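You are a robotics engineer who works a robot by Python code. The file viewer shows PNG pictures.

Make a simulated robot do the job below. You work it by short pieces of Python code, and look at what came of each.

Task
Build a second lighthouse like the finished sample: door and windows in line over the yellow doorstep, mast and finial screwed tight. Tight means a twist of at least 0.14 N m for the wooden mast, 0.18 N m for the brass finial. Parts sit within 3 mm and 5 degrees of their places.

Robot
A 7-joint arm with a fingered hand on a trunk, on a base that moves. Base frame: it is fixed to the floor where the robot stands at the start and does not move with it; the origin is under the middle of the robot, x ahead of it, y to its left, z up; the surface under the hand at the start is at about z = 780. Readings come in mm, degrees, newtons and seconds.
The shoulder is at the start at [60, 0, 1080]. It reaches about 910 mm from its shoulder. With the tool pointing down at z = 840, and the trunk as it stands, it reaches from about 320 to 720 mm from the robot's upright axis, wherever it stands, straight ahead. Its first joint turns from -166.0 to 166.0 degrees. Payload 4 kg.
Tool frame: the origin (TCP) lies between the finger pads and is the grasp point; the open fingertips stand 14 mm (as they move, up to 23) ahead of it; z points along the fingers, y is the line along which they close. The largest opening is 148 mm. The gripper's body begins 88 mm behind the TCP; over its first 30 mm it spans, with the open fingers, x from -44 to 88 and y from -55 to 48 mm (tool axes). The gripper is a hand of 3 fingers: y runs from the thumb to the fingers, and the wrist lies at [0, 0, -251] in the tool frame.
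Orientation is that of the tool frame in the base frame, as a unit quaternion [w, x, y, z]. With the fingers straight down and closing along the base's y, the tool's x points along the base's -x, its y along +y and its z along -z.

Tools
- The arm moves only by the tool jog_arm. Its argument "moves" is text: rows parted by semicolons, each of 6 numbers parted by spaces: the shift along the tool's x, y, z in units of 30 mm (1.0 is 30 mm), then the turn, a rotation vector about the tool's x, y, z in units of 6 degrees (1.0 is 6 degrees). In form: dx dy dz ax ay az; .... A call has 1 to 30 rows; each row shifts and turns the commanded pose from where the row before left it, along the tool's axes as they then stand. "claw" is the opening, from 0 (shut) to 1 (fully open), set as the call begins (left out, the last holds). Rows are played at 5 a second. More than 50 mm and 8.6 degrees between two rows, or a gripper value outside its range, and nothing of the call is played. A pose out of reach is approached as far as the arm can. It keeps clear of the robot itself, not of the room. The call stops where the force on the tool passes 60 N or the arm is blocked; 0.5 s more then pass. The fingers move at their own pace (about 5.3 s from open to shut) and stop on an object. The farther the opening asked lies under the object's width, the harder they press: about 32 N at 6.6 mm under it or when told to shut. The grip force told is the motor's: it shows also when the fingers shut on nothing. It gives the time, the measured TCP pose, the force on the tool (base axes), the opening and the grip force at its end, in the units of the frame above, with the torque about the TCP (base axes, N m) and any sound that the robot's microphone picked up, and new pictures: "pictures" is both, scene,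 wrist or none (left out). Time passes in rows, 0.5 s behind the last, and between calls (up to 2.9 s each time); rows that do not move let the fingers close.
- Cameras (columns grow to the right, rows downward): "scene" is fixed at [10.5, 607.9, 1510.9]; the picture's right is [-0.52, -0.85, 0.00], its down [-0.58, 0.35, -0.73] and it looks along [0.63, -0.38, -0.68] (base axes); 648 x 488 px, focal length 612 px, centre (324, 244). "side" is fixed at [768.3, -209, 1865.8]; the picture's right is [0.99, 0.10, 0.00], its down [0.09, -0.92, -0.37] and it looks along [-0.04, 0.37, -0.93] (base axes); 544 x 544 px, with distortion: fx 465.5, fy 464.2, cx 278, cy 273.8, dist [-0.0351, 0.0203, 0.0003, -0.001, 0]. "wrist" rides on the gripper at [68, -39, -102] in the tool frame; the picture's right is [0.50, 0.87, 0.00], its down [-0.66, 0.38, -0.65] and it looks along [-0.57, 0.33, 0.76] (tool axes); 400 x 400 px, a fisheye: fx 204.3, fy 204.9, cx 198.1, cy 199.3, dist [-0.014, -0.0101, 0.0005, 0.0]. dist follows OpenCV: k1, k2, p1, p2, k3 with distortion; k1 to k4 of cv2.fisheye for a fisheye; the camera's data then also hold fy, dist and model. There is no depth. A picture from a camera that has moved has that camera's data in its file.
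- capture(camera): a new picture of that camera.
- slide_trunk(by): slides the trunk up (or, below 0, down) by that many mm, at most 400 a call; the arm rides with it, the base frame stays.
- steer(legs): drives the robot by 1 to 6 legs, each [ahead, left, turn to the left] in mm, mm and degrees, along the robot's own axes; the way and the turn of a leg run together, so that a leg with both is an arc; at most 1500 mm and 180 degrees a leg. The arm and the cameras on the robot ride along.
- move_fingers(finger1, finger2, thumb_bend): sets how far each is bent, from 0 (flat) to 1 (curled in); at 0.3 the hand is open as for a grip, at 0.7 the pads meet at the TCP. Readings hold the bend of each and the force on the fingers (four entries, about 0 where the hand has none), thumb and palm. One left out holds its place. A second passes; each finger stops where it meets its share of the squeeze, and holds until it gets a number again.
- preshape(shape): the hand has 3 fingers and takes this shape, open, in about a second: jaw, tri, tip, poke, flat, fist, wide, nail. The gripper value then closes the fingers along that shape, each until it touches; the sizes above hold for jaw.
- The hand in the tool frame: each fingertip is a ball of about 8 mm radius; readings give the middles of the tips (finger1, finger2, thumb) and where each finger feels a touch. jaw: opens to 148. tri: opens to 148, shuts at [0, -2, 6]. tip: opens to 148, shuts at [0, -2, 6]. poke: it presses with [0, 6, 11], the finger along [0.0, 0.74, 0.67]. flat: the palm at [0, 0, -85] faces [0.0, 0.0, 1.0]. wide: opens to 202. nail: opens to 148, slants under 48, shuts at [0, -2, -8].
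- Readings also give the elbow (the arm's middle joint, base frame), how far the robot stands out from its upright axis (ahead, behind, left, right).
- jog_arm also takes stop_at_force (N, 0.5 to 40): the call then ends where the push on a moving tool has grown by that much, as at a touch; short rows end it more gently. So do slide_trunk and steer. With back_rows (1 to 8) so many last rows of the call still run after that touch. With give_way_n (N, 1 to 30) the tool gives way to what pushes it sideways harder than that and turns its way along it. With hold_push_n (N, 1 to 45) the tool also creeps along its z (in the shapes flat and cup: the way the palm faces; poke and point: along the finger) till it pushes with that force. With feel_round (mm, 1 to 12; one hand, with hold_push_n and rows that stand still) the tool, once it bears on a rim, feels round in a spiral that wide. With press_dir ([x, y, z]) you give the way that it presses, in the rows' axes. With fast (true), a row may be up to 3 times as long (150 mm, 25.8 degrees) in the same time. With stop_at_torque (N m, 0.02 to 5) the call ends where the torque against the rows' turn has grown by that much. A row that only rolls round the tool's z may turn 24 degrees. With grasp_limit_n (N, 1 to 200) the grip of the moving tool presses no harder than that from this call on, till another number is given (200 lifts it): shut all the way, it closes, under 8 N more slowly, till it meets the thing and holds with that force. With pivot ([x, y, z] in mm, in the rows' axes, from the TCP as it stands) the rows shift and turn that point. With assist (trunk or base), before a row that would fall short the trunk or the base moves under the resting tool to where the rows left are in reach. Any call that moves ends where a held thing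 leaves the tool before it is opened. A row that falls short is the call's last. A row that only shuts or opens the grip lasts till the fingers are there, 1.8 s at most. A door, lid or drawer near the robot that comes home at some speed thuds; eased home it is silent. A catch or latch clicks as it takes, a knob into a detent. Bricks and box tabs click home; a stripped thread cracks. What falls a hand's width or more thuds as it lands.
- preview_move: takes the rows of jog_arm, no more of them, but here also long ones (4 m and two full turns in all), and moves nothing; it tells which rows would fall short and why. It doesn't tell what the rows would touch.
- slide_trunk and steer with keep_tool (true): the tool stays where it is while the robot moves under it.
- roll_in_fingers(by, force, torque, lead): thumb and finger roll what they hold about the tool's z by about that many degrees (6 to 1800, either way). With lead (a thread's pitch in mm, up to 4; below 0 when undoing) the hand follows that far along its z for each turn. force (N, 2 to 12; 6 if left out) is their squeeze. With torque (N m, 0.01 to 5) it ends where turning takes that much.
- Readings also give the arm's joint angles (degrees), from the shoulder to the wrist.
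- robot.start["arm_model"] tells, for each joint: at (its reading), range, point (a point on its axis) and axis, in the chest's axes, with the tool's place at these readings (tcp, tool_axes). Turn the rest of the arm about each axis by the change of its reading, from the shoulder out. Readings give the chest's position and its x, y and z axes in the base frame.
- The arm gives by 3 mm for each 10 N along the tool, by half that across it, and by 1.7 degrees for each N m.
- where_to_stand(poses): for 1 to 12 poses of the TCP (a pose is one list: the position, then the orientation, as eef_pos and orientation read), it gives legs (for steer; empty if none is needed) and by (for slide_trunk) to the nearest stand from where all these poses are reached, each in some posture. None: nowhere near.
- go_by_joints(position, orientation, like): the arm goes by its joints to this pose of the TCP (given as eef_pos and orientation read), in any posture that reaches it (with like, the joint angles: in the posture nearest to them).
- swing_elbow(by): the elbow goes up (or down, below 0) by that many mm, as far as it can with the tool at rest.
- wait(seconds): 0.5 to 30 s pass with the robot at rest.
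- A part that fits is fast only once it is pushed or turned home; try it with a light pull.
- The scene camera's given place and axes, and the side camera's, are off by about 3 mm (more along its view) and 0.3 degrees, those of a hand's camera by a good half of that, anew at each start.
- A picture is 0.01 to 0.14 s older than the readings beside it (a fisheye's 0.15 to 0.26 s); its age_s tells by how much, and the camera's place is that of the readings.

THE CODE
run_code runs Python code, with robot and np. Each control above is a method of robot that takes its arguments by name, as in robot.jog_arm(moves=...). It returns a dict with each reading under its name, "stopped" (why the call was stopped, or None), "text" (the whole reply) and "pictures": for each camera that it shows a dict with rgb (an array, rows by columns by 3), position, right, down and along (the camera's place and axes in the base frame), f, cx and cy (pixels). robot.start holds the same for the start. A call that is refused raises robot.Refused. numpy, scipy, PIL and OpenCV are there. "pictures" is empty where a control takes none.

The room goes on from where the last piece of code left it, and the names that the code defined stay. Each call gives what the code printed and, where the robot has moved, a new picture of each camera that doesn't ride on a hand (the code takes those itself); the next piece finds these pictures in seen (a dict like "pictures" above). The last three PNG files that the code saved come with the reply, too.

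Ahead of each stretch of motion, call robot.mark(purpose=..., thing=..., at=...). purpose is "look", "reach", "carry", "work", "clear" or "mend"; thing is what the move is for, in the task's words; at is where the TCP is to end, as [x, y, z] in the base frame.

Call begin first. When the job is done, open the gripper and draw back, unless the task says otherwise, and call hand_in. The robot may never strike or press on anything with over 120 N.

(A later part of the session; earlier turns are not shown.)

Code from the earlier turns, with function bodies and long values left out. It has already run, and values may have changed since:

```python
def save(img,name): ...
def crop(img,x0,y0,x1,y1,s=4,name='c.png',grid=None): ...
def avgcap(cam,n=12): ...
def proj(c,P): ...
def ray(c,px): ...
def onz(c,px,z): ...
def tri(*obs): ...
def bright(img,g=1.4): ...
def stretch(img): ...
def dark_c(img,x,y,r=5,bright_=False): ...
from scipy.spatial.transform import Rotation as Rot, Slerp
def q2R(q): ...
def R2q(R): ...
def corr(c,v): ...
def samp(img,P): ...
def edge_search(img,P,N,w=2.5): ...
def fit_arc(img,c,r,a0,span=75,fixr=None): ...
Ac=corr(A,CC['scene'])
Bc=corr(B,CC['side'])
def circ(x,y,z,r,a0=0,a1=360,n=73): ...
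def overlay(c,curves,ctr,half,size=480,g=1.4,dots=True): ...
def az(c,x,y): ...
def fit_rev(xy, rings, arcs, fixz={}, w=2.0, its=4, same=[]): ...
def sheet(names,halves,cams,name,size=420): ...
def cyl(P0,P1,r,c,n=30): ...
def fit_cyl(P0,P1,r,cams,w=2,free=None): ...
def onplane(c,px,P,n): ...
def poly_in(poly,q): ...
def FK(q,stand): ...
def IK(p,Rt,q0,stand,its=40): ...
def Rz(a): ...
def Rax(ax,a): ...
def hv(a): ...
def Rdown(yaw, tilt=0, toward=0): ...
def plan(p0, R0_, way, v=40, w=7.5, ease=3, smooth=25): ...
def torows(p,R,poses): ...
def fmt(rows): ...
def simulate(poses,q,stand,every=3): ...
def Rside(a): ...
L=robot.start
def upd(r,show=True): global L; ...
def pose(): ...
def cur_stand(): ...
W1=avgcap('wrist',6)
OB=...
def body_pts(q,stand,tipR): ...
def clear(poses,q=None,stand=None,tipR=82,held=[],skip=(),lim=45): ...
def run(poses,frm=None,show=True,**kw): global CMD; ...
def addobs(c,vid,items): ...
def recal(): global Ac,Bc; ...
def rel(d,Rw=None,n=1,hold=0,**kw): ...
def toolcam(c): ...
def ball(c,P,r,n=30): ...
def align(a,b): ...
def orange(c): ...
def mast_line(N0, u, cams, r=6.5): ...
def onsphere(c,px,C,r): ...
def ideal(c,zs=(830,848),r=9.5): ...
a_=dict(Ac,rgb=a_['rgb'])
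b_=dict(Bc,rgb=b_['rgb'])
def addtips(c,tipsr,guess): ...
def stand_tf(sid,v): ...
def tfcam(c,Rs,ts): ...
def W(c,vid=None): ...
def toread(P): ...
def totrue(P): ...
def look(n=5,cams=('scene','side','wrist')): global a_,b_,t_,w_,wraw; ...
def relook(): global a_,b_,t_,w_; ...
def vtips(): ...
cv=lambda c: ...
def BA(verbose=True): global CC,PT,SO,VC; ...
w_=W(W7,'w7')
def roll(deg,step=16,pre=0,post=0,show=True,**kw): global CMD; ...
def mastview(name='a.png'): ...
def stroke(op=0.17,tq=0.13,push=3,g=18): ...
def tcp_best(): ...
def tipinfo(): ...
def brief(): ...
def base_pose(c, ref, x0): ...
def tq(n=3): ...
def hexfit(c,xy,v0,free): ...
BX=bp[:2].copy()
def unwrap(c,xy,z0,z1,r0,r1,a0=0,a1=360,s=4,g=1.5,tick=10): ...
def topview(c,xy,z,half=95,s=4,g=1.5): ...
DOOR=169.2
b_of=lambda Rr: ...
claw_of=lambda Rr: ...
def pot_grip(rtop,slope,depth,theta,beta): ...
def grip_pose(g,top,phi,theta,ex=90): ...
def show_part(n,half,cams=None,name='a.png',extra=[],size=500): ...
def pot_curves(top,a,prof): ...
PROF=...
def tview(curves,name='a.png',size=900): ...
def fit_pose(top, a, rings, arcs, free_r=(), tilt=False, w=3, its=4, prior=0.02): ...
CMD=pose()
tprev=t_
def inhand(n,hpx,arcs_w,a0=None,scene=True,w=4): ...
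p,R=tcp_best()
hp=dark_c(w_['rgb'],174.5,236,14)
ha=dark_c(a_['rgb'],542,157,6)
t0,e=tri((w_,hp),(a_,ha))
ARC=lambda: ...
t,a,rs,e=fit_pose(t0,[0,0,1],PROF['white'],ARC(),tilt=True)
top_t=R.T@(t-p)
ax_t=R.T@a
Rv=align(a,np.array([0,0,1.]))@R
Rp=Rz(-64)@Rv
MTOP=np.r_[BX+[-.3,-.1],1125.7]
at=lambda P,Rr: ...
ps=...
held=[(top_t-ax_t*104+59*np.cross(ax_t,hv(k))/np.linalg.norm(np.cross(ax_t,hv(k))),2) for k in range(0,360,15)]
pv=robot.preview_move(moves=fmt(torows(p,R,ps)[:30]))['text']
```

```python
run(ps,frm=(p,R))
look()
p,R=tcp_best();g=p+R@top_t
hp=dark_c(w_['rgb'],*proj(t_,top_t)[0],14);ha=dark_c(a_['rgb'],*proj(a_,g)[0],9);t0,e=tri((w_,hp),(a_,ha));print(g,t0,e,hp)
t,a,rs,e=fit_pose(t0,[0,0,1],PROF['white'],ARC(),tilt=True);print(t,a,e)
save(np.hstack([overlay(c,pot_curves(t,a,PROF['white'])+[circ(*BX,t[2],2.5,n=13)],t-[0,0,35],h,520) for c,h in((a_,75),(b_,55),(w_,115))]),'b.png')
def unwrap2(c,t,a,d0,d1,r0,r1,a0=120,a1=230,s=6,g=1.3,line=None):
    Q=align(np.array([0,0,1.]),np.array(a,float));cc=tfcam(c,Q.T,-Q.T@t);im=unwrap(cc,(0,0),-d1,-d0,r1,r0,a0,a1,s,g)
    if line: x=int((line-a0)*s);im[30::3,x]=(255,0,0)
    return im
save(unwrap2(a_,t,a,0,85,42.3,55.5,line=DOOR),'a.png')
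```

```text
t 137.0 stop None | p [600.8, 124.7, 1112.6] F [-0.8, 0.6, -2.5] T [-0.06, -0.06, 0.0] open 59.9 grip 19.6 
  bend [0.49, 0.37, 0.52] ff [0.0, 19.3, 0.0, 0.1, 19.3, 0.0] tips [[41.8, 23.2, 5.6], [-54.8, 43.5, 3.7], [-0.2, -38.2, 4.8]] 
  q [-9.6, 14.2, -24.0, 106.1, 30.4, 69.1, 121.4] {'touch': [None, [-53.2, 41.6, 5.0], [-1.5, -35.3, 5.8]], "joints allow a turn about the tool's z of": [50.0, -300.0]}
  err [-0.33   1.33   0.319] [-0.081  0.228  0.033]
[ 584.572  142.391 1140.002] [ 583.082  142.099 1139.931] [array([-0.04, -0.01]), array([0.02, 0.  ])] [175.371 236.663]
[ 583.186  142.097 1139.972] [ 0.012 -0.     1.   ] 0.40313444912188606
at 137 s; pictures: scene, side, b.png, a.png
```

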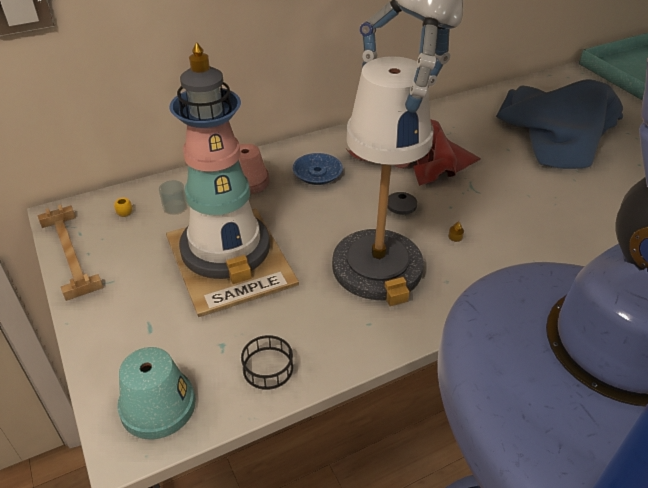

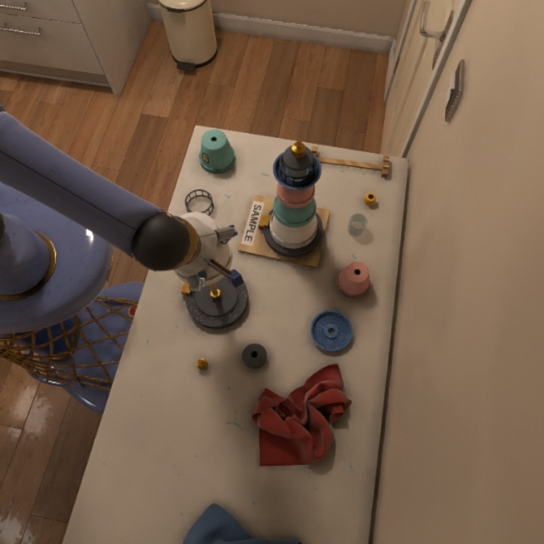

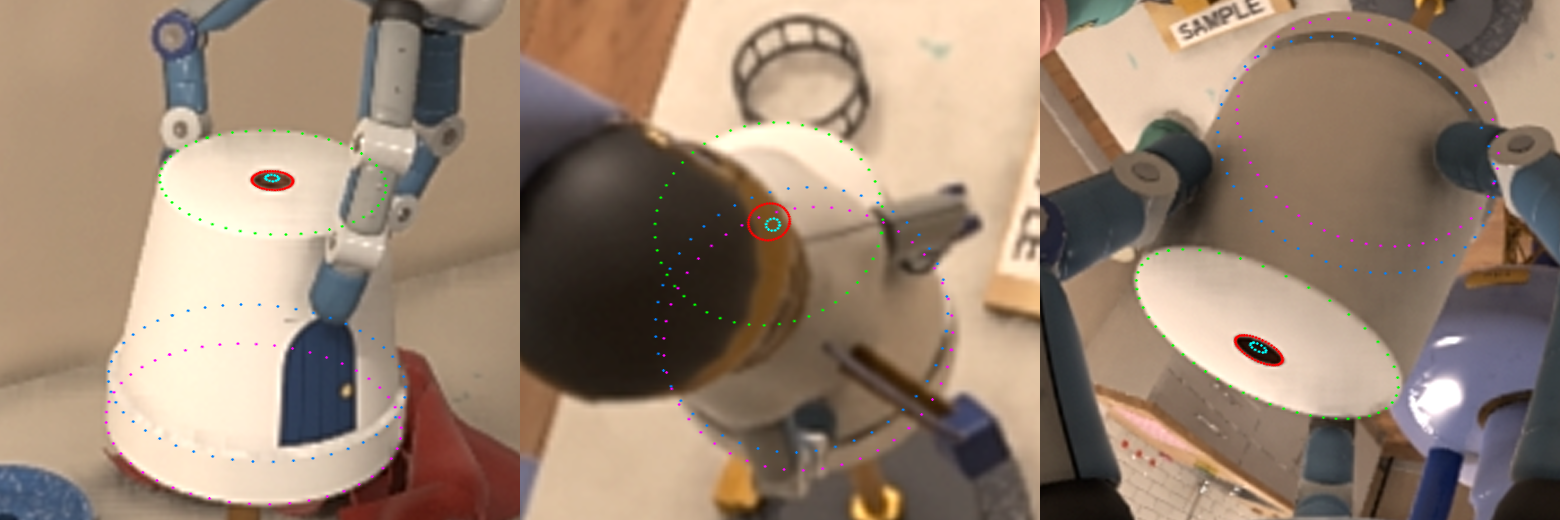

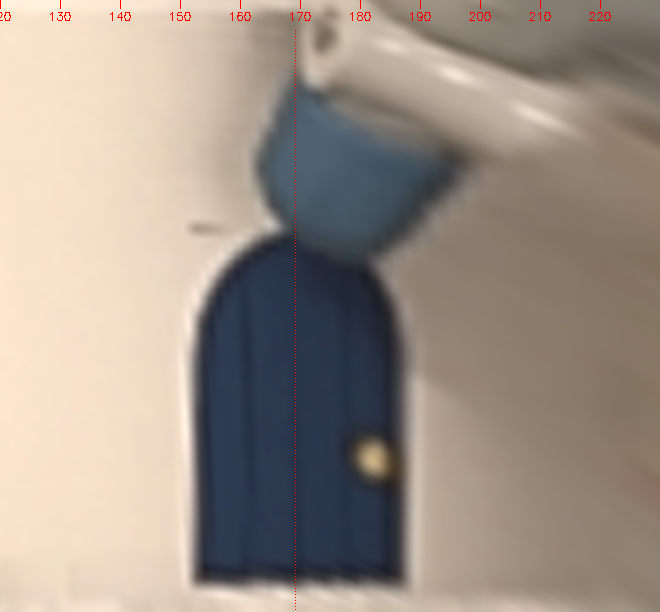

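```python
def adjust(t,a,target,dyaw=0,v=12,**kw):
    # move so that the held thing's point t (axis a) goes to target, upright
    p,R=CMD;pt,_=tcp_best();Rc=Rz(dyaw)@align(np.array(a,float),np.array([0,0,1.]));d=np.array(target)+Rc@(pt-t)-pt
    return run(plan(p,R,[(p+d,Rc@R)],v=v,w=3,ease=1),frm=CMD,**kw)
adjust(t,a,(*MTOP[:2],1118),-0.6,stop_at_force=4)
look()
save(np.hstack([overlay(c,[circ(*MTOP[:2],1118,r,n=25) for r in(2.5,7.6)],(*MTOP[:2],1119),h,600) for c,h in((a_,14),(w_,24))]),'b.png')
```

```text
t 138.3 stop None | p [602.1, 123.0, 1090.2] F [-0.6, -0.1, -3.0] T [-0.04, -0.02, -0.03] open 59.9 grip 19.2 
  bend [0.49, 0.37, 0.52] ff [0.0, 19.6, 0.0, 0.1, 19.4, 0.0] tips [[41.8, 23.2, 5.6], [-54.8, 43.5, 3.7], [-0.2, -38.2, 4.8]] 
  q [-9.2, 15.2, -23.7, 108.8, 32.0, 65.1, 119.0] {'touch': [None, [-53.6, 40.9, 5.7], [-1.9, -35.5, 6.6]], "joints allow a turn about the tool's z of": [60.0, -300.0]}
  err [-0.5    0.949 -0.335] [-0.154  0.158  0.109]
at 138 s; pictures: scene, side, b.png
```

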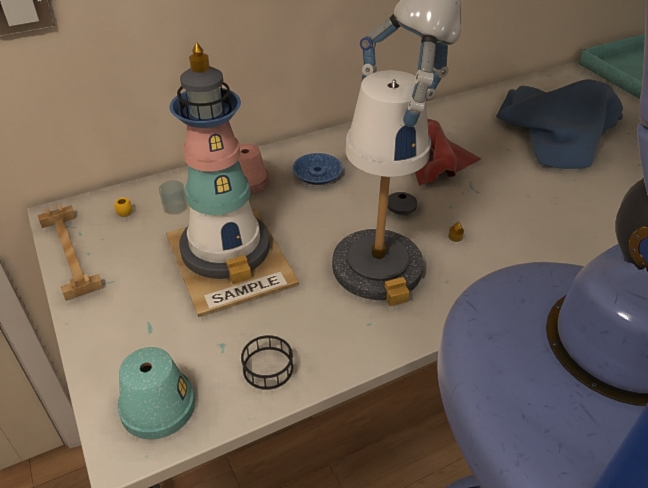

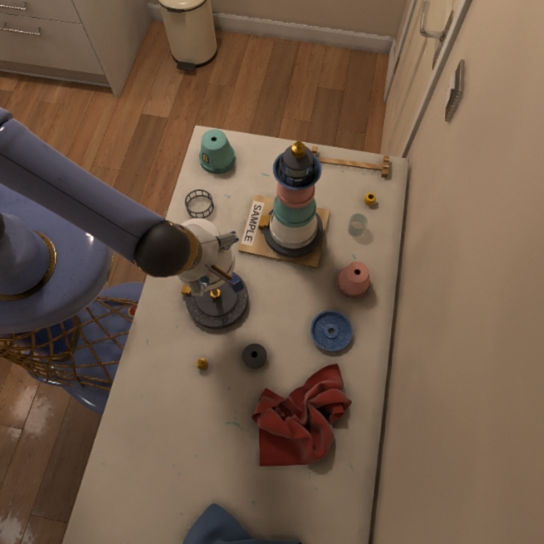

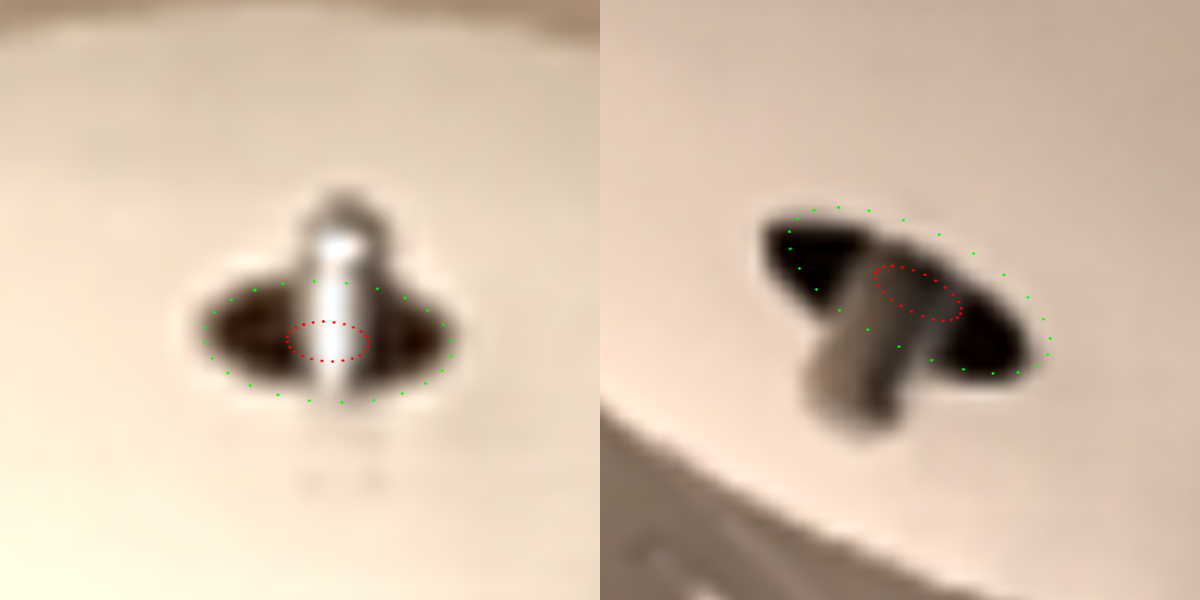

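```python
r=rel([0,0,-75],n=15,hold=2,stop_at_force=4)
look(4)
save(np.hstack([overlay(c,[],(*MTOP[:2],1075),h,640) for c,h in((a_,80),(w_,130))]),'b.png')
```

```text
t 141.8 stop None | p [601.7, 122.7, 1015.0] F [-0.4, 0.5, -3.2] T [-0.06, -0.04, -0.02] open 59.9 grip 19.3 
  bend [0.49, 0.37, 0.52] ff [0.0, 19.4, 0.0, 0.0, 19.3, 0.0] tips [[41.8, 23.2, 5.6], [-54.8, 43.5, 3.7], [-0.2, -38.2, 4.8]] 
  q [-6.9, 22.4, -21.6, 114.1, 38.4, 55.5, 110.1] {'mean force': [0.08, -0.27, -3.5], 'touch': [None, [-52.3, 41.2, 5.4], [-1.4, -34.9, 5.9]], "joints allow a turn about the tool's z of": [70.0, -360.0]}
  err [-0.9    0.649 -0.535] [-0.188  0.07   0.033]
at 142 s; pictures: scene, side, b.png
```

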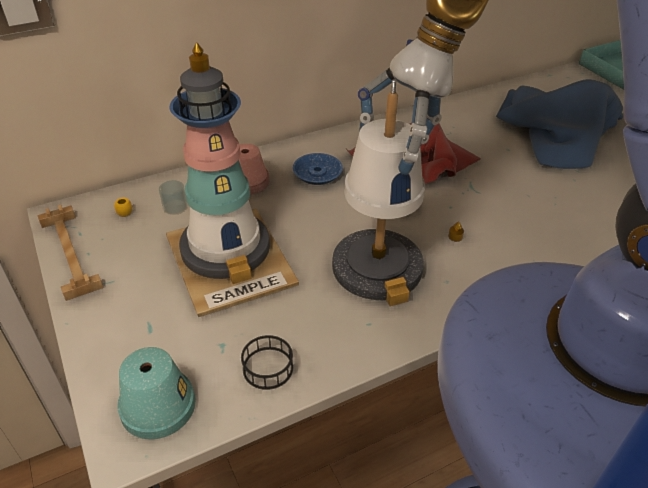

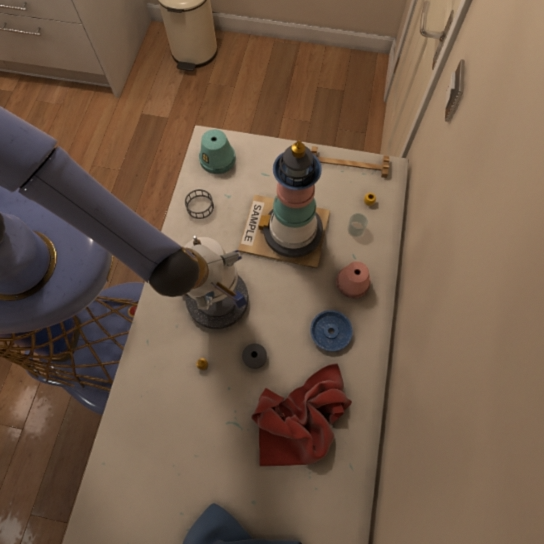

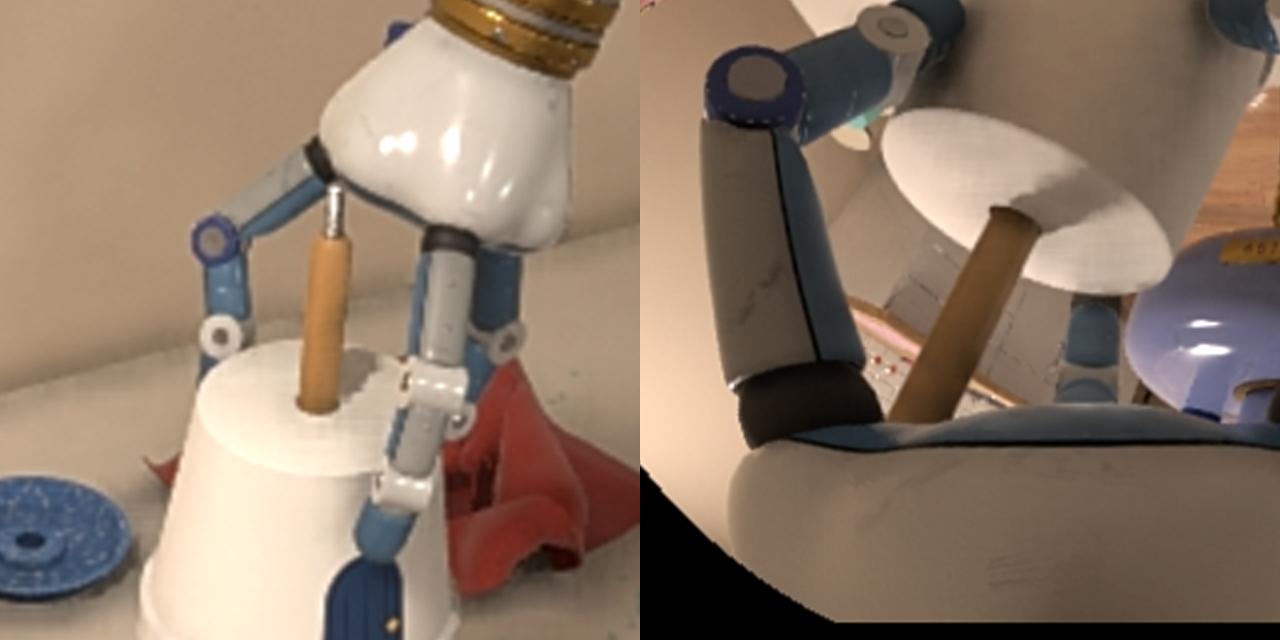

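```python
r=rel([0.3,0,-123],n=24,hold=1,stop_at_force=4)
look(6)
ARC2=lambda:[(w_,1,-90,110),(w_,1,220,270),(a_,1,-100,30),(a_,1,200,260),(w_,3,-35,35),(a_,3,-80,10),(a_,3,50,85)]
t,a,rs,e=fit_pose((*BX,920),[0,0,1],PROF['white'],ARC2(),tilt=True);print(t,a,e,base_pose(a_,Ac,BX))
save(np.hstack([overlay(c,pot_curves(t,a,PROF['white'])+[circ(*BX,801,75,n=60)],t-[0,0,65],h,520) for c,h in((a_,65),(b_,45),(w_,115))]),'b.png')
save(unwrap2(a_,t,a,0,85,42.3,55.5,line=DOOR),'a.png')
```

```text
t 147.1 stop None | p [601.4, 124.1, 891.7] F [0.5, 0.8, -3.4] T [-0.05, -0.07, -0.01] open 59.9 grip 19.6 
  bend [0.49, 0.37, 0.52] ff [0.0, 19.5, 0.0, 0.0, 19.3, 0.0] tips [[41.8, 23.2, 5.6], [-54.8, 43.5, 3.7], [-0.2, -38.2, 4.8]] 
  q [-1.9, 38.2, -15.7, 116.5, 52.6, 42.5, 93.3] {'touch': [None, [-53.6, 41.0, 5.1], [-2.2, -34.3, 6.4]], "joints allow a turn about the tool's z of": [90.0, -360.0]}
  err [-1.5    2.049 -0.835] [-0.154  0.158  0.109]
[584.348 141.689 920.002] [-0.002  0.009  1.   ] 0.4041428786199305 (array([583.86 , 141.269,  -7.491]), np.float64(1.688400300816564))
at 147 s; pictures: scene, side, b.png, a.png
```

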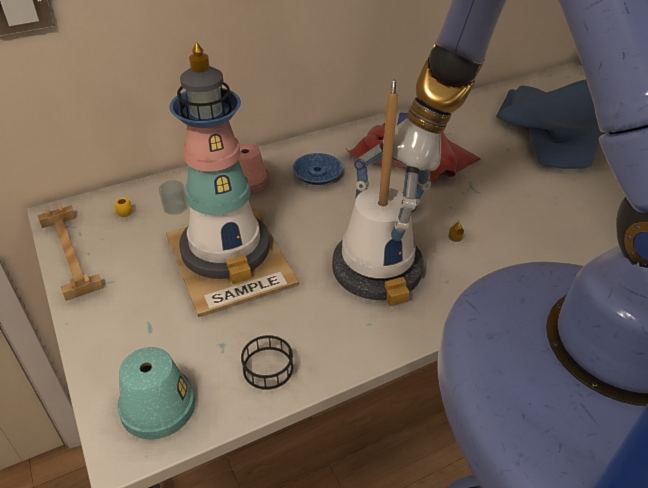

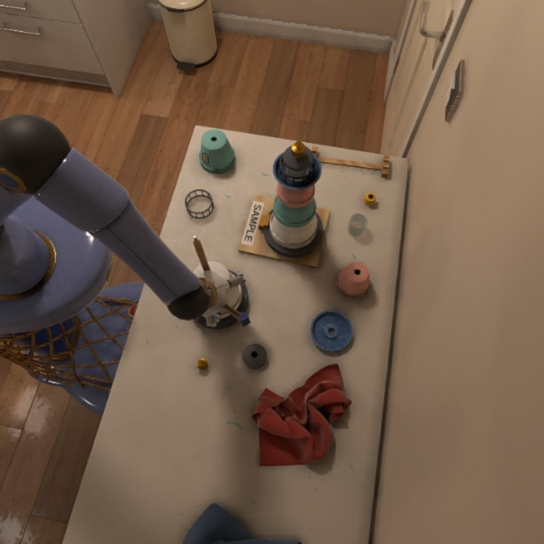

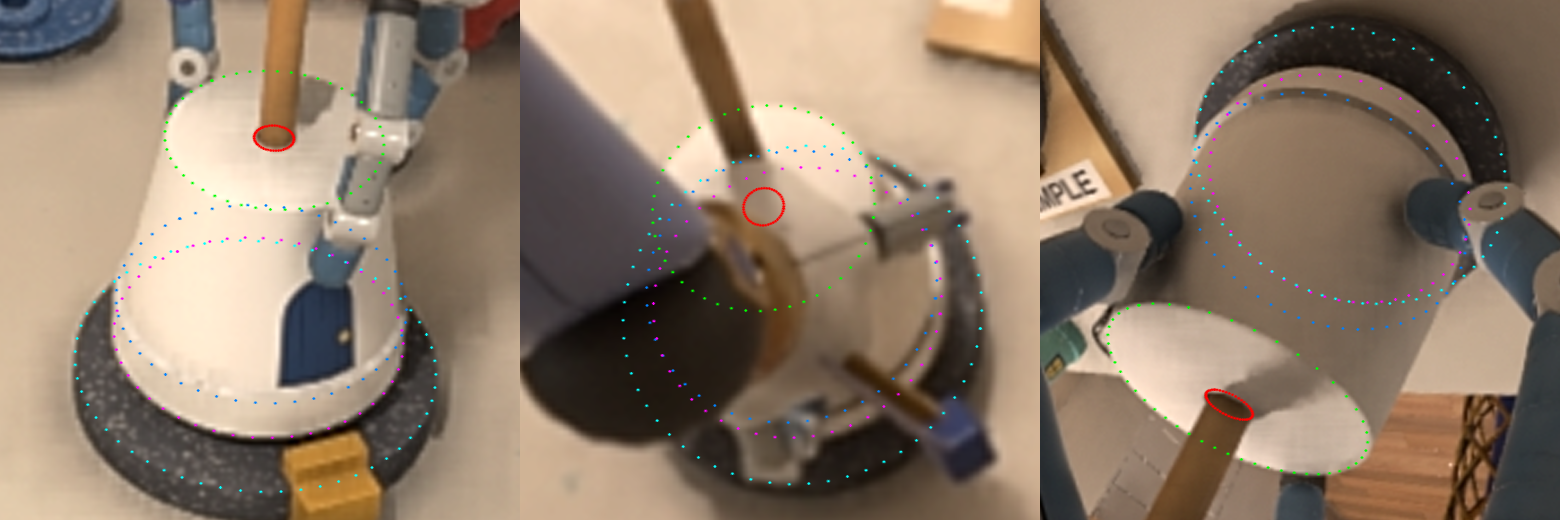

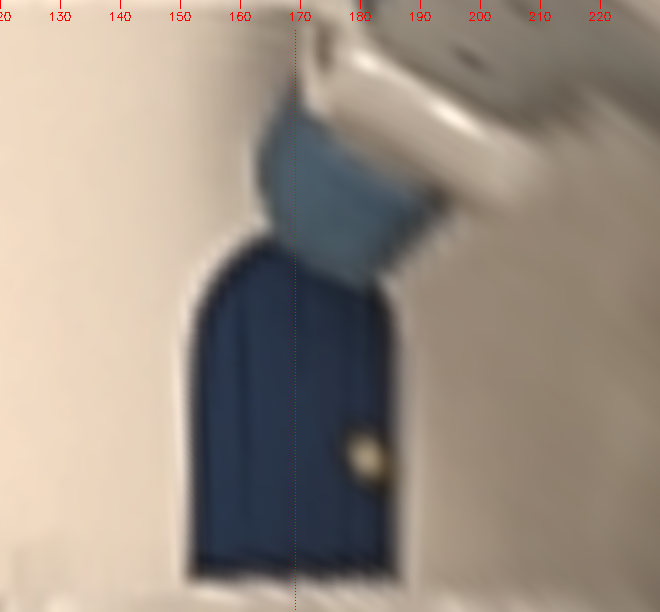

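```python
r=rel([0.2,0,-19],n=10,stop_at_force=4,show=False);upd(r)
look(6)
t,a,rs,e=fit_pose((*BX,905),[0,0,1],PROF['white'],ARC2(),tilt=True);print(t,a,e)
save(np.hstack([overlay(c,pot_curves(t,a,PROF['white'])+[circ(*BX,801,75,n=60)],t-[0,0,65],h,520) for c,h in((a_,65),(b_,45),(w_,115))]),'b.png')
```

```text
time_s: 149.4
eef_pos: [602.4, 123.4, 880.0]
orientation: [-0.181, 0.852, -0.484, -0.085]
ft_force: [-0.4, -0.2, -1.4]
torque: [-0.04, 0.06, 0.04]
opening: 59.8
finger_force: 19.6
shape: fingers
bend: [0.49, 0.36, 0.52]
finger forces: [0.1, 19.2, 0.0, 0.1, 19.0, 0.0]
fingertips: [[41.8, 23.2, 5.6], [-56.1, 43.7, 4.2], [-0.2, -38.2, 4.8]]
touch: [-, [-52.9, 40.9, 4.1], [-1.8, -35.5, 5.8]]
joint angles: [-1.2, 40.0, -14.9, 116.0, 53.7, 41.7, 92.0]
elbow: [435.2, 98.1, 1384.5]
joints allow a turn about the tool's z of: [90.0, -360.0]
trunk travel left (down, up): [-585.0, 5.0]
robot x, y, heading: [131.3, 106.2, -0.2]
stands out: [564.0, 329.0, 333.0, 290.0]
chest position: [132.2, 106.7, 1149.4]
chest axes: [[1.0, -0.0051, -0.0002], [0.0051, 1.0, 0.0], [0.0002, 0.0, 1.0]]
stopped in row 9: the force on the tool changed by as much as was asked; the commanded pose now lies on the row's line, as far along as the tool got
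t 149.4 stop stopped in row 9: the force on the tool changed by as much as was asked; the commanded pose now lies on the row's line, as far along as the tool got | p [602.4, 123.4, 880.0] F [-0.4, -0.2, -1.4] T [-0.04, 0.06, 0.04] open 59.8 grip 19.6 
  bend [0.49, 0.36, 0.52] ff [0.1, 19.2, 0.0, 0.1, 19.0, 0.0] tips [[41.8, 23.2, 5.6], [-56.1, 43.7, 4.2], [-0.2, -38.2, 4.8]] 
  q [-1.2, 40.0, -14.9, 116.0, 53.7, 41.7, 92.0] {'touch': [None, [-52.9, 40.9, 4.1], [-1.8, -35.5, 5.8]], "joints allow a turn about the tool's z of": [90.0, -360.0], 'stopped in row 9': "the force on the tool changed by as much as was asked; the commanded pose now lies on the row's line, as far along as the tool got"}
[585.679 140.917 906.837] [-0.003  0.013  1.   ] 0.4059511187321185
at 149 s; pictures: scene, side, b.png
```

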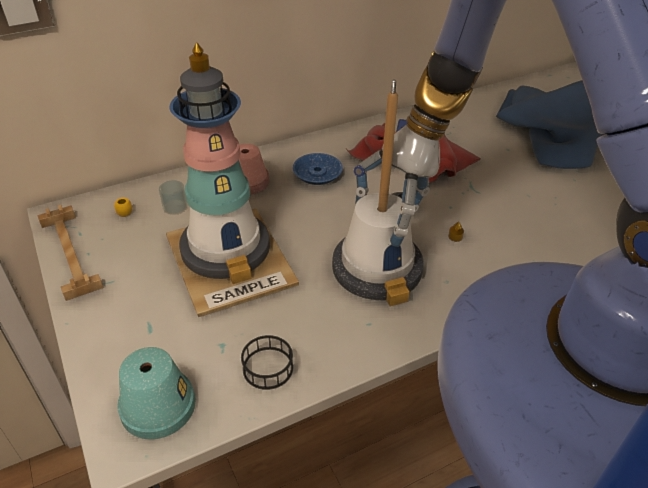

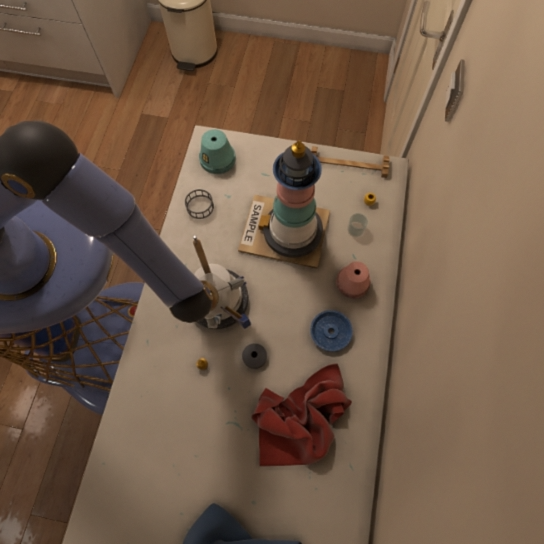

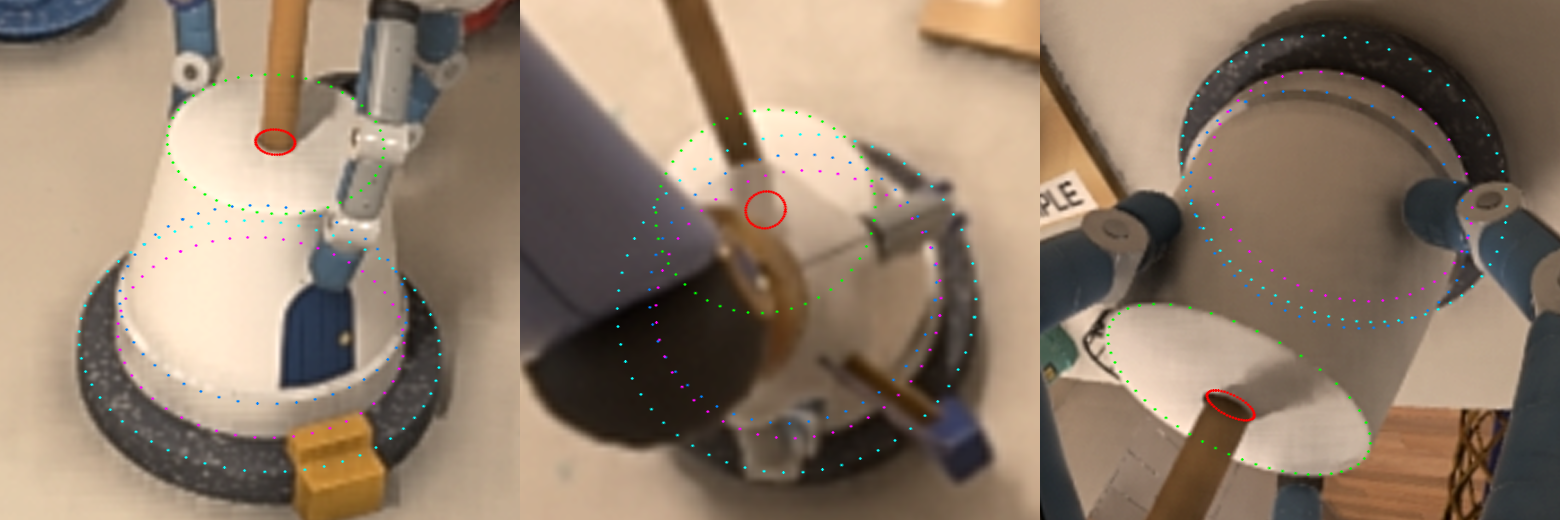

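```python
def run(poses,frm=None,show=True,**kw):
    global CMD
    p,R=frm or pose();rows=torows(p,R,poses)
    for i in range(0,len(rows),30):
        r=upd(robot.jog_arm(moves=fmt(rows[i:i+30]),**kw),show)
        if r['stopped']: CMD=pose();return r
    CMD=poses[-1];p,R=pose()
    if show: print('  err',p-CMD[0],np.degrees(Rot.from_matrix(R@CMD[1].T).as_rotvec()))
    return r
def upd(r,show=True):
    global L
    L=r;ex={k:v for k,v in r.items() if k not in robot.start and not k.startswith(('joints allow','stopped in'))}
    if show or r['stopped'] or set(ex)-{'touch','mean force'}: print('t',r['time_s'],'stop',(r['stopped'] or '')[:70],'| p',r['eef_pos'],'F',r['ft_force'],'T',r['torque'],'open',r['opening'],'grip',r['finger_force'],'\n  bend',r['bend'],'ff',r['finger forces'],'tips',r['fingertips'],'\n  q',r['joint angles'],ex)
    return r
rel([0,0,-1.2],show=False)
robot.mark(purpose='clear',thing='white pot with the door',at=(pose()[0]+[0,-60,120]).tolist())
upd(robot.move_fingers(finger1=0.44,finger2=0.30,thumb_bend=0.45))
look(6)
t,a,rs,e=fit_pose((*BX,905.5),[0,0,1],PROF['white'],ARC2(),tilt=True);print(t,a,e)
save(np.hstack([overlay(c,pot_curves(t,a,PROF['white'])+[circ(*BX,801,75,n=60)],t-[0,0,65],h,520) for c,h in((a_,65),(b_,45),(w_,115))]),'b.png')
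save(unwrap2(a_,t,a,0,85,42.3,55.5,line=DOOR),'a.png')
```

```text
t 151.2 stop  | p [601.3, 123.0, 878.4] F [0.5, 0.5, -0.7] T [0.02, 0.02, 0.03] open 79.4 grip 0.1 
  bend [0.44, 0.28, 0.42] ff [0.0, 0.1, 0.0, 0.0, 0.1, 0.0] tips [[48.4, 28.0, 6.1], [-71.1, 46.5, 3.9], [-0.5, -52.6, 6.7]] 
  q [-1.0, 40.1, -14.7, 116.1, 54.0, 41.4, 91.6] {'mean force': [-0.09, -0.13, 0.19]}
[585.442 140.925 906.68 ] [-0.01  0.01  1.  ] 0.336056011114244
at 151 s; pictures: scene, side, b.png, a.png
```

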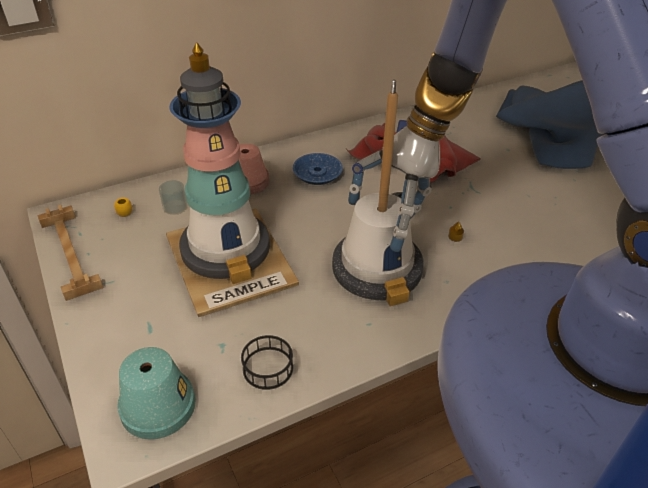

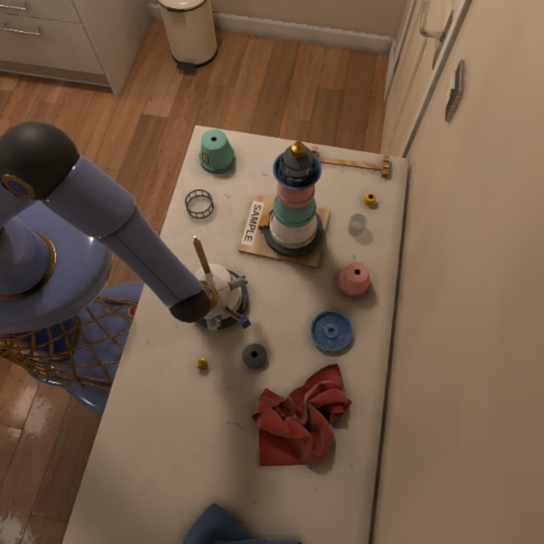

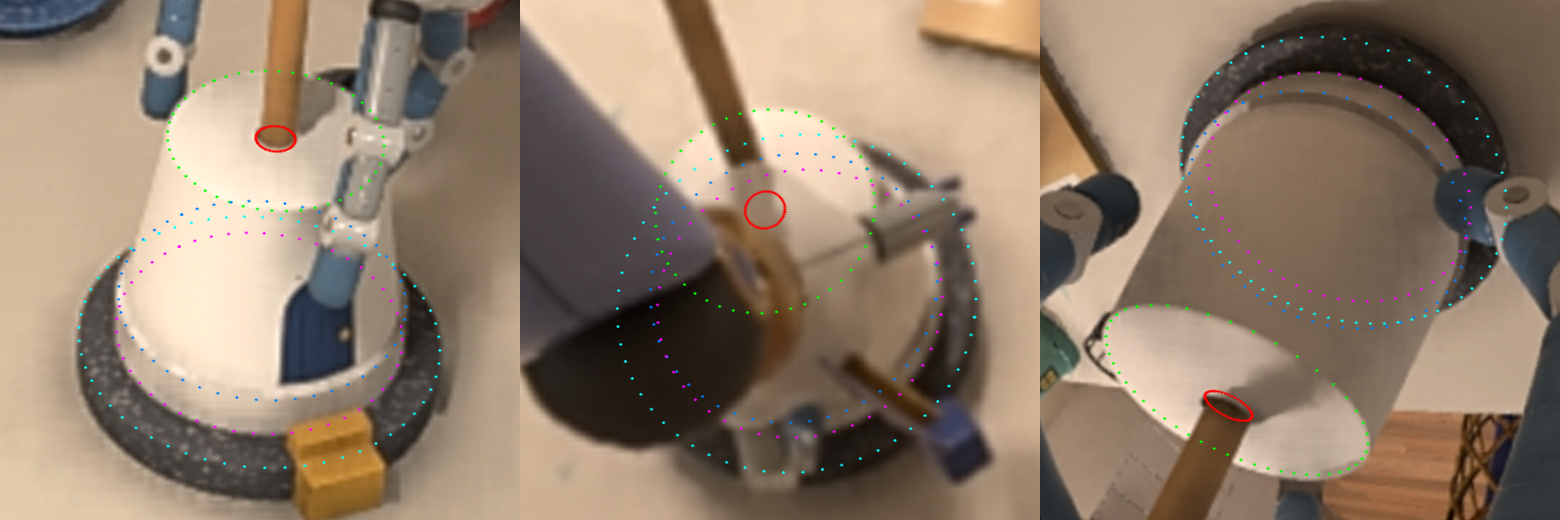

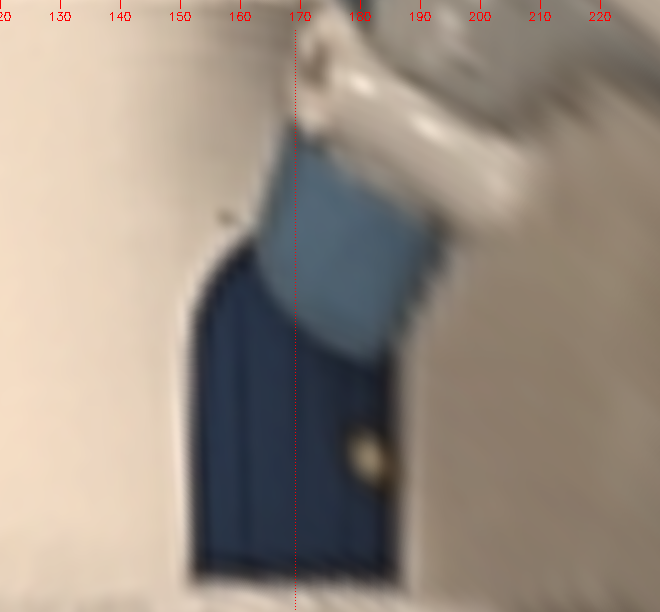

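```python
OB['tower']=[(*BX,60,822),(*BX,50,865),(*BX,46,907)];OB['teal']=[(*PT['teal'][:2],49,799),(*PT['teal'][:2],41,835),(*PT['teal'][:2],36,868)]
PROF['teal']=[(0,7.6),(0,33.5),(71,48.5),(87.5,49)]
t,a,rs,e=fit_pose(PT['teal'],[0,0,1],PROF['teal'],[(Ac,0,0,354),(Ac,1,90,270),(Ac,3,-80,80),(W(W1,'w1'),0,0,354),(W(W1,'w1'),1,0,354),(Bc,1,0,354)],free_r=(0,1,3),w=1.5);print(t,rs,e)
gt=pot_grip(rs[1,1],.16,19,27,5);print(gt)
G,Rg=grip_pose(gt,PT['teal'],158,27,210)
p,R=tcp_best();sl=Slerp([0,1],Rot.from_matrix([R,Rg]))
ps=plan(p,R,[(p+[0,-12,70],None),((585,70,1130),None),((560,150,1200),sl(.2).as_matrix()),((535,330,1160),sl(.6).as_matrix()),(G+[0,-15,150],sl(.95).as_matrix()),(G+[0,0,60],Rg)],v=42)
q=clear(ps+[(G,Rg)],tipR=[56,85,56],lim=60,skip=('teal',));print(robot.preview_move(moves=fmt(torows(p,R,ps+[(G,Rg)])))['text'])
top_t=Rg.T@(PT['teal']-G);ax_t=Rg.T@[0,0,1.];Rp=Rz(-67)@Rg
q=clear(plan(G,Rg,[at(PT['teal']+[0,0,70],Rg),at((540,400,1190),Rz(-35)@Rg),at((570,250,1235),Rz(-60)@Rg),at((*BX,1235),Rp),at((*BX,983),Rp)]),q,tipR=[33,50,50],skip=('teal',),lim=60)
```

```text
[521.643 551.018 868.676] [[ 0.     7.383]
 [ 0.    32.914]
 [71.    48.5  ]
 [87.5   50.254]] 0.25761699820666933
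{'top': array([  0.   ,  30.543, -13.672]), 'a': array([ 0.   ,  0.454, -0.891]), 'Rf': np.float64(47.977389683842745), 'Rt': np.float64(30.499999999999996), 'tdepth': np.float64(45.57601132538471), 'palm': np.float64(11.591601486561999)}
rows 26 ikerr 0.0 qend [-41.  68.   1.  60.  25.  66. 110.] qmin [-41.   6. -28.  60.  25.  43.  93.] qmax [ -2.  68.   1. 116.  53.  83. 121.] {'table': (18, 'fing', 25), 'base': (41, 'fing', 0), 'mast': (15, 'hand', 0), 'tower': (2, 'fing', 0)}
every row is in reach
fingertips at the last pose, as now bent (base frame): [[584.0, 525.0, 813.0], [479.0, 487.0, 857.0], [534.0, 595.0, 850.0]]
rows 26 ikerr 0.0 qend [ -4.  31. -21. 117.  47.  54.  98.] qmin [-41.   7. -26.  61.  25.  54.  98.] qmax [ -4.  67.   1. 117.  47.  84. 135.] {'table': (39, 'fing', 0), 'mast': (23, 'hand', 22), 'tower': (17, 'fing', 25)}
at 151 s; pictures: scene, side
```

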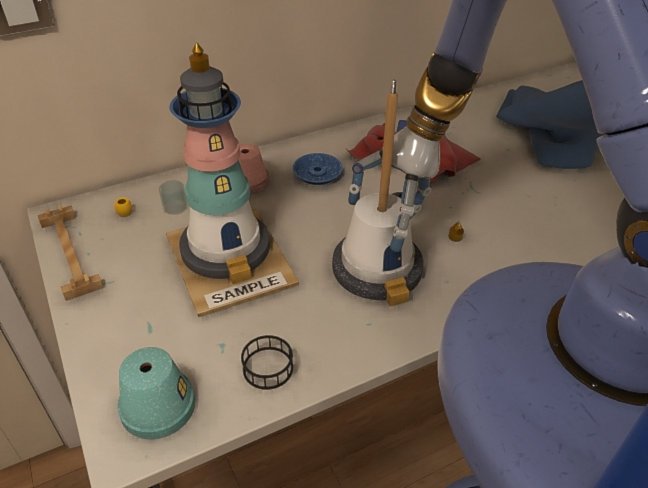

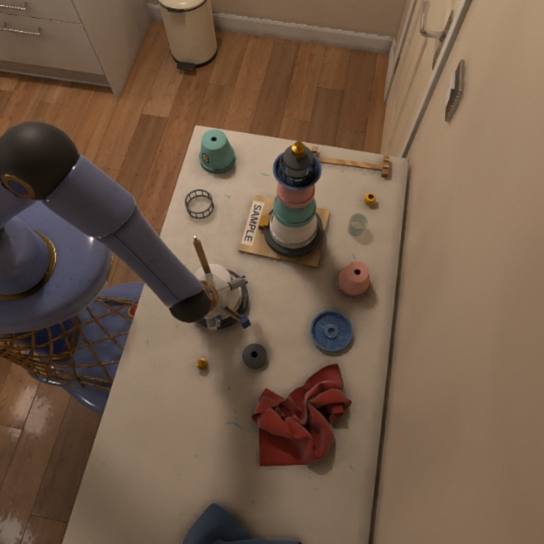

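```python
robot.mark(purpose='clear',thing='white pot with the door',at=(p+[0,-10,65]).tolist())
run(plan(p,R,[(p+[0,-10,65],None)],v=30,ease=2),frm=(p,R),show=False)
robot.mark(purpose='reach',thing='teal pot with a window',at=G.tolist())
ps=plan(*CMD,[((585,70,1130),None),((560,150,1200),sl(.2).as_matrix()),((535,330,1160),sl(.6).as_matrix()),(G+[0,-15,150],sl(.95).as_matrix()),(G+[0,0,60],Rg)],v=42)
run(ps,frm=CMD,claw=claw_of(gt['Rf']+4))
look()
PROF['teal']=[(0,7.5),(0,33),(71,49.5),(87.5,50.2)]
t,a,rs,e=fit_pose(PT['teal'],[0,0,1],PROF['teal'],[(Ac,0,0,354),(Ac,1,90,270),(w_,0,0,354),(w_,1,0,354),(w_,3,-40,40)]);print(t,e)
p,R=tcp_best();pcam=w_['position']-R@t_['position'];print(p,pcam)
save(np.hstack([overlay(c,pot_curves(t,a,PROF['teal']),t-[0,0,25],h,520) for c,h in((a_,75),(b_,45),(w_,100))]),'b.png')
tw,aw,rs,e=fit_pose((*BX,906),[0,0,1],PROF['white'],[(a_,1,-100,100),(a_,1,100,160),(a_,1,200,260),(a_,3,-80,10),(a_,3,50,85),(b_,1,-100,100),(b_,1,100,160),(b_,1,200,260),(b_,3,-80,80)],tilt=True);print(tw,aw,e)
save(np.hstack([overlay(c,pot_curves(tw,aw,PROF['white']),tw-[0,0,55],h,520) for c,h in((a_,65),(b_,45))]),'a.png')
```

```text
t 157.9 stop  | p [540.3, 542.2, 902.6] F [-0.2, -0.5, 0.1] T [0.01, 0.02, 0.0] open 87.9 grip 0.1 
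  bend [0.46, 0.46, 0.46] ff [0.0, 0.0, 0.0, 0.0, 0.1, 0.0] tips [[45.3, 25.6, 5.7], [-44.7, 25.4, 6.1], [-0.6, -52.4, 5.4]] 
  q [-40.1, 61.2, 2.2, 63.5, 23.4, 69.6, 112.0] {}
  err [-0.739 -1.249  0.133] [ 0.124 -0.322  0.081]
[520.393 550.435 870.251] 0.4019236723864596
[540.009 542.193 902.561] [539.622 542.177 902.651]
[585.554 140.832 907.136] [0.004 0.001 1.   ] 0.34752306421913826
at 158 s; pictures: scene, side, b.png, a.png
```

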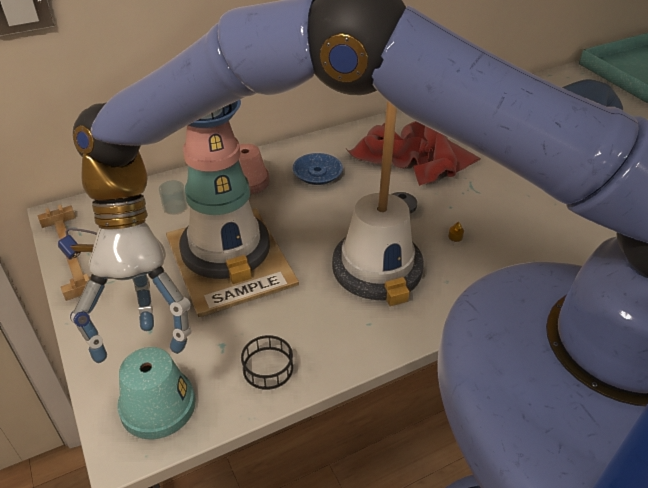

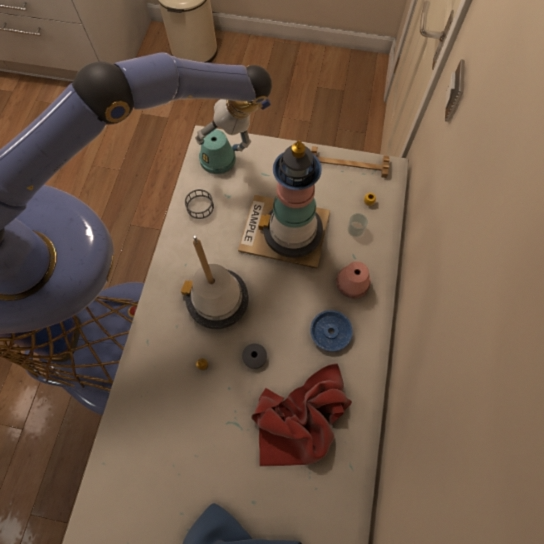

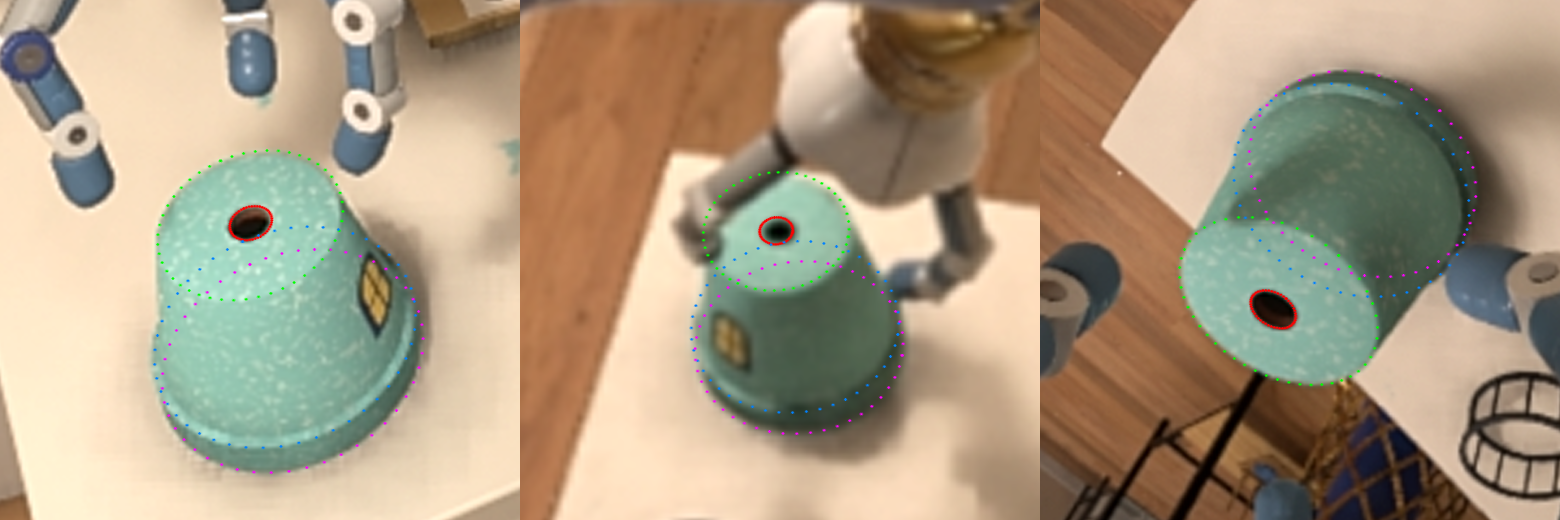

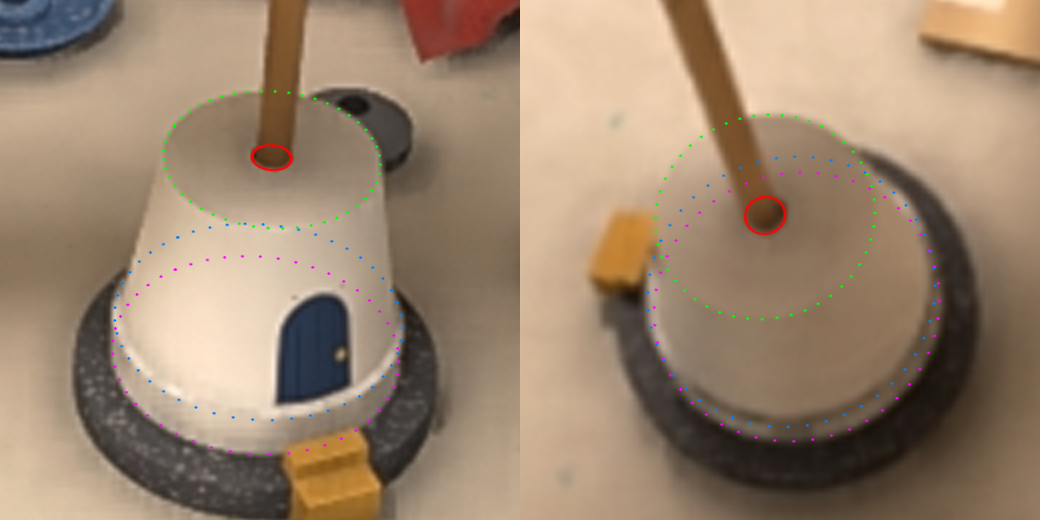

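```python
p,R=CMD;side=R@hv(270);side[2]=0
run(plan(p,R,[(p+[0,0.3,-59]-1.0*hv(68),R)],v=22,ease=2),frm=CMD)
look(3,('wrist',));tview(pot_curves(top_t,ax_t,PROF['teal']),'a.png')
if max(L['finger forces'])<1:
    upd(robot.move_fingers(finger1=b_of(gt['Rt']+9),finger2=b_of(gt['Rf']-14)))
    look(3,('wrist',));tview(pot_curves(top_t,ax_t,PROF['teal']),'b.png')
```

```text
t 159.3 stop  | p [540.8, 542.5, 843.2] F [0.4, -0.4, 0.0] T [0.0, -0.02, 0.02] open 87.9 grip 0.1 
  bend [0.46, 0.46, 0.46] ff [0.0, 0.0, 0.0, 0.1, 0.0, 0.0] tips [[45.3, 25.6, 5.7], [-44.7, 25.4, 6.1], [-0.6, -52.4, 5.4]] 
  q [-40.0, 67.7, 2.5, 61.6, 23.8, 65.4, 110.0] {}
  err [ 0.136 -0.322 -0.267] [ 0.124 -0.322  0.081]
t 160.4 stop  | p [540.9, 541.6, 845.7] F [-1.5, -2.2, 1.4] T [-0.18, 0.02, -0.03] open 74.1 grip 9.0 
  bend [0.52, 0.57, 0.44] ff [0.1, 10.0, 0.0, 0.1, 7.7, 0.1] tips [[35.7, 20.2, 6.3], [-28.2, 18.0, 5.3], [-0.3, -60.2, 6.6]] 
  q [-40.1, 67.6, 2.4, 61.6, 23.7, 65.7, 110.3] {'mean force': [-1.01, -1.03, 1.39], 'touch': [None, [-24.2, 13.4, 6.2], [0.1, -54.7, 4.1]]}
at 160 s; pictures: scene, side, a.png, b.png
```

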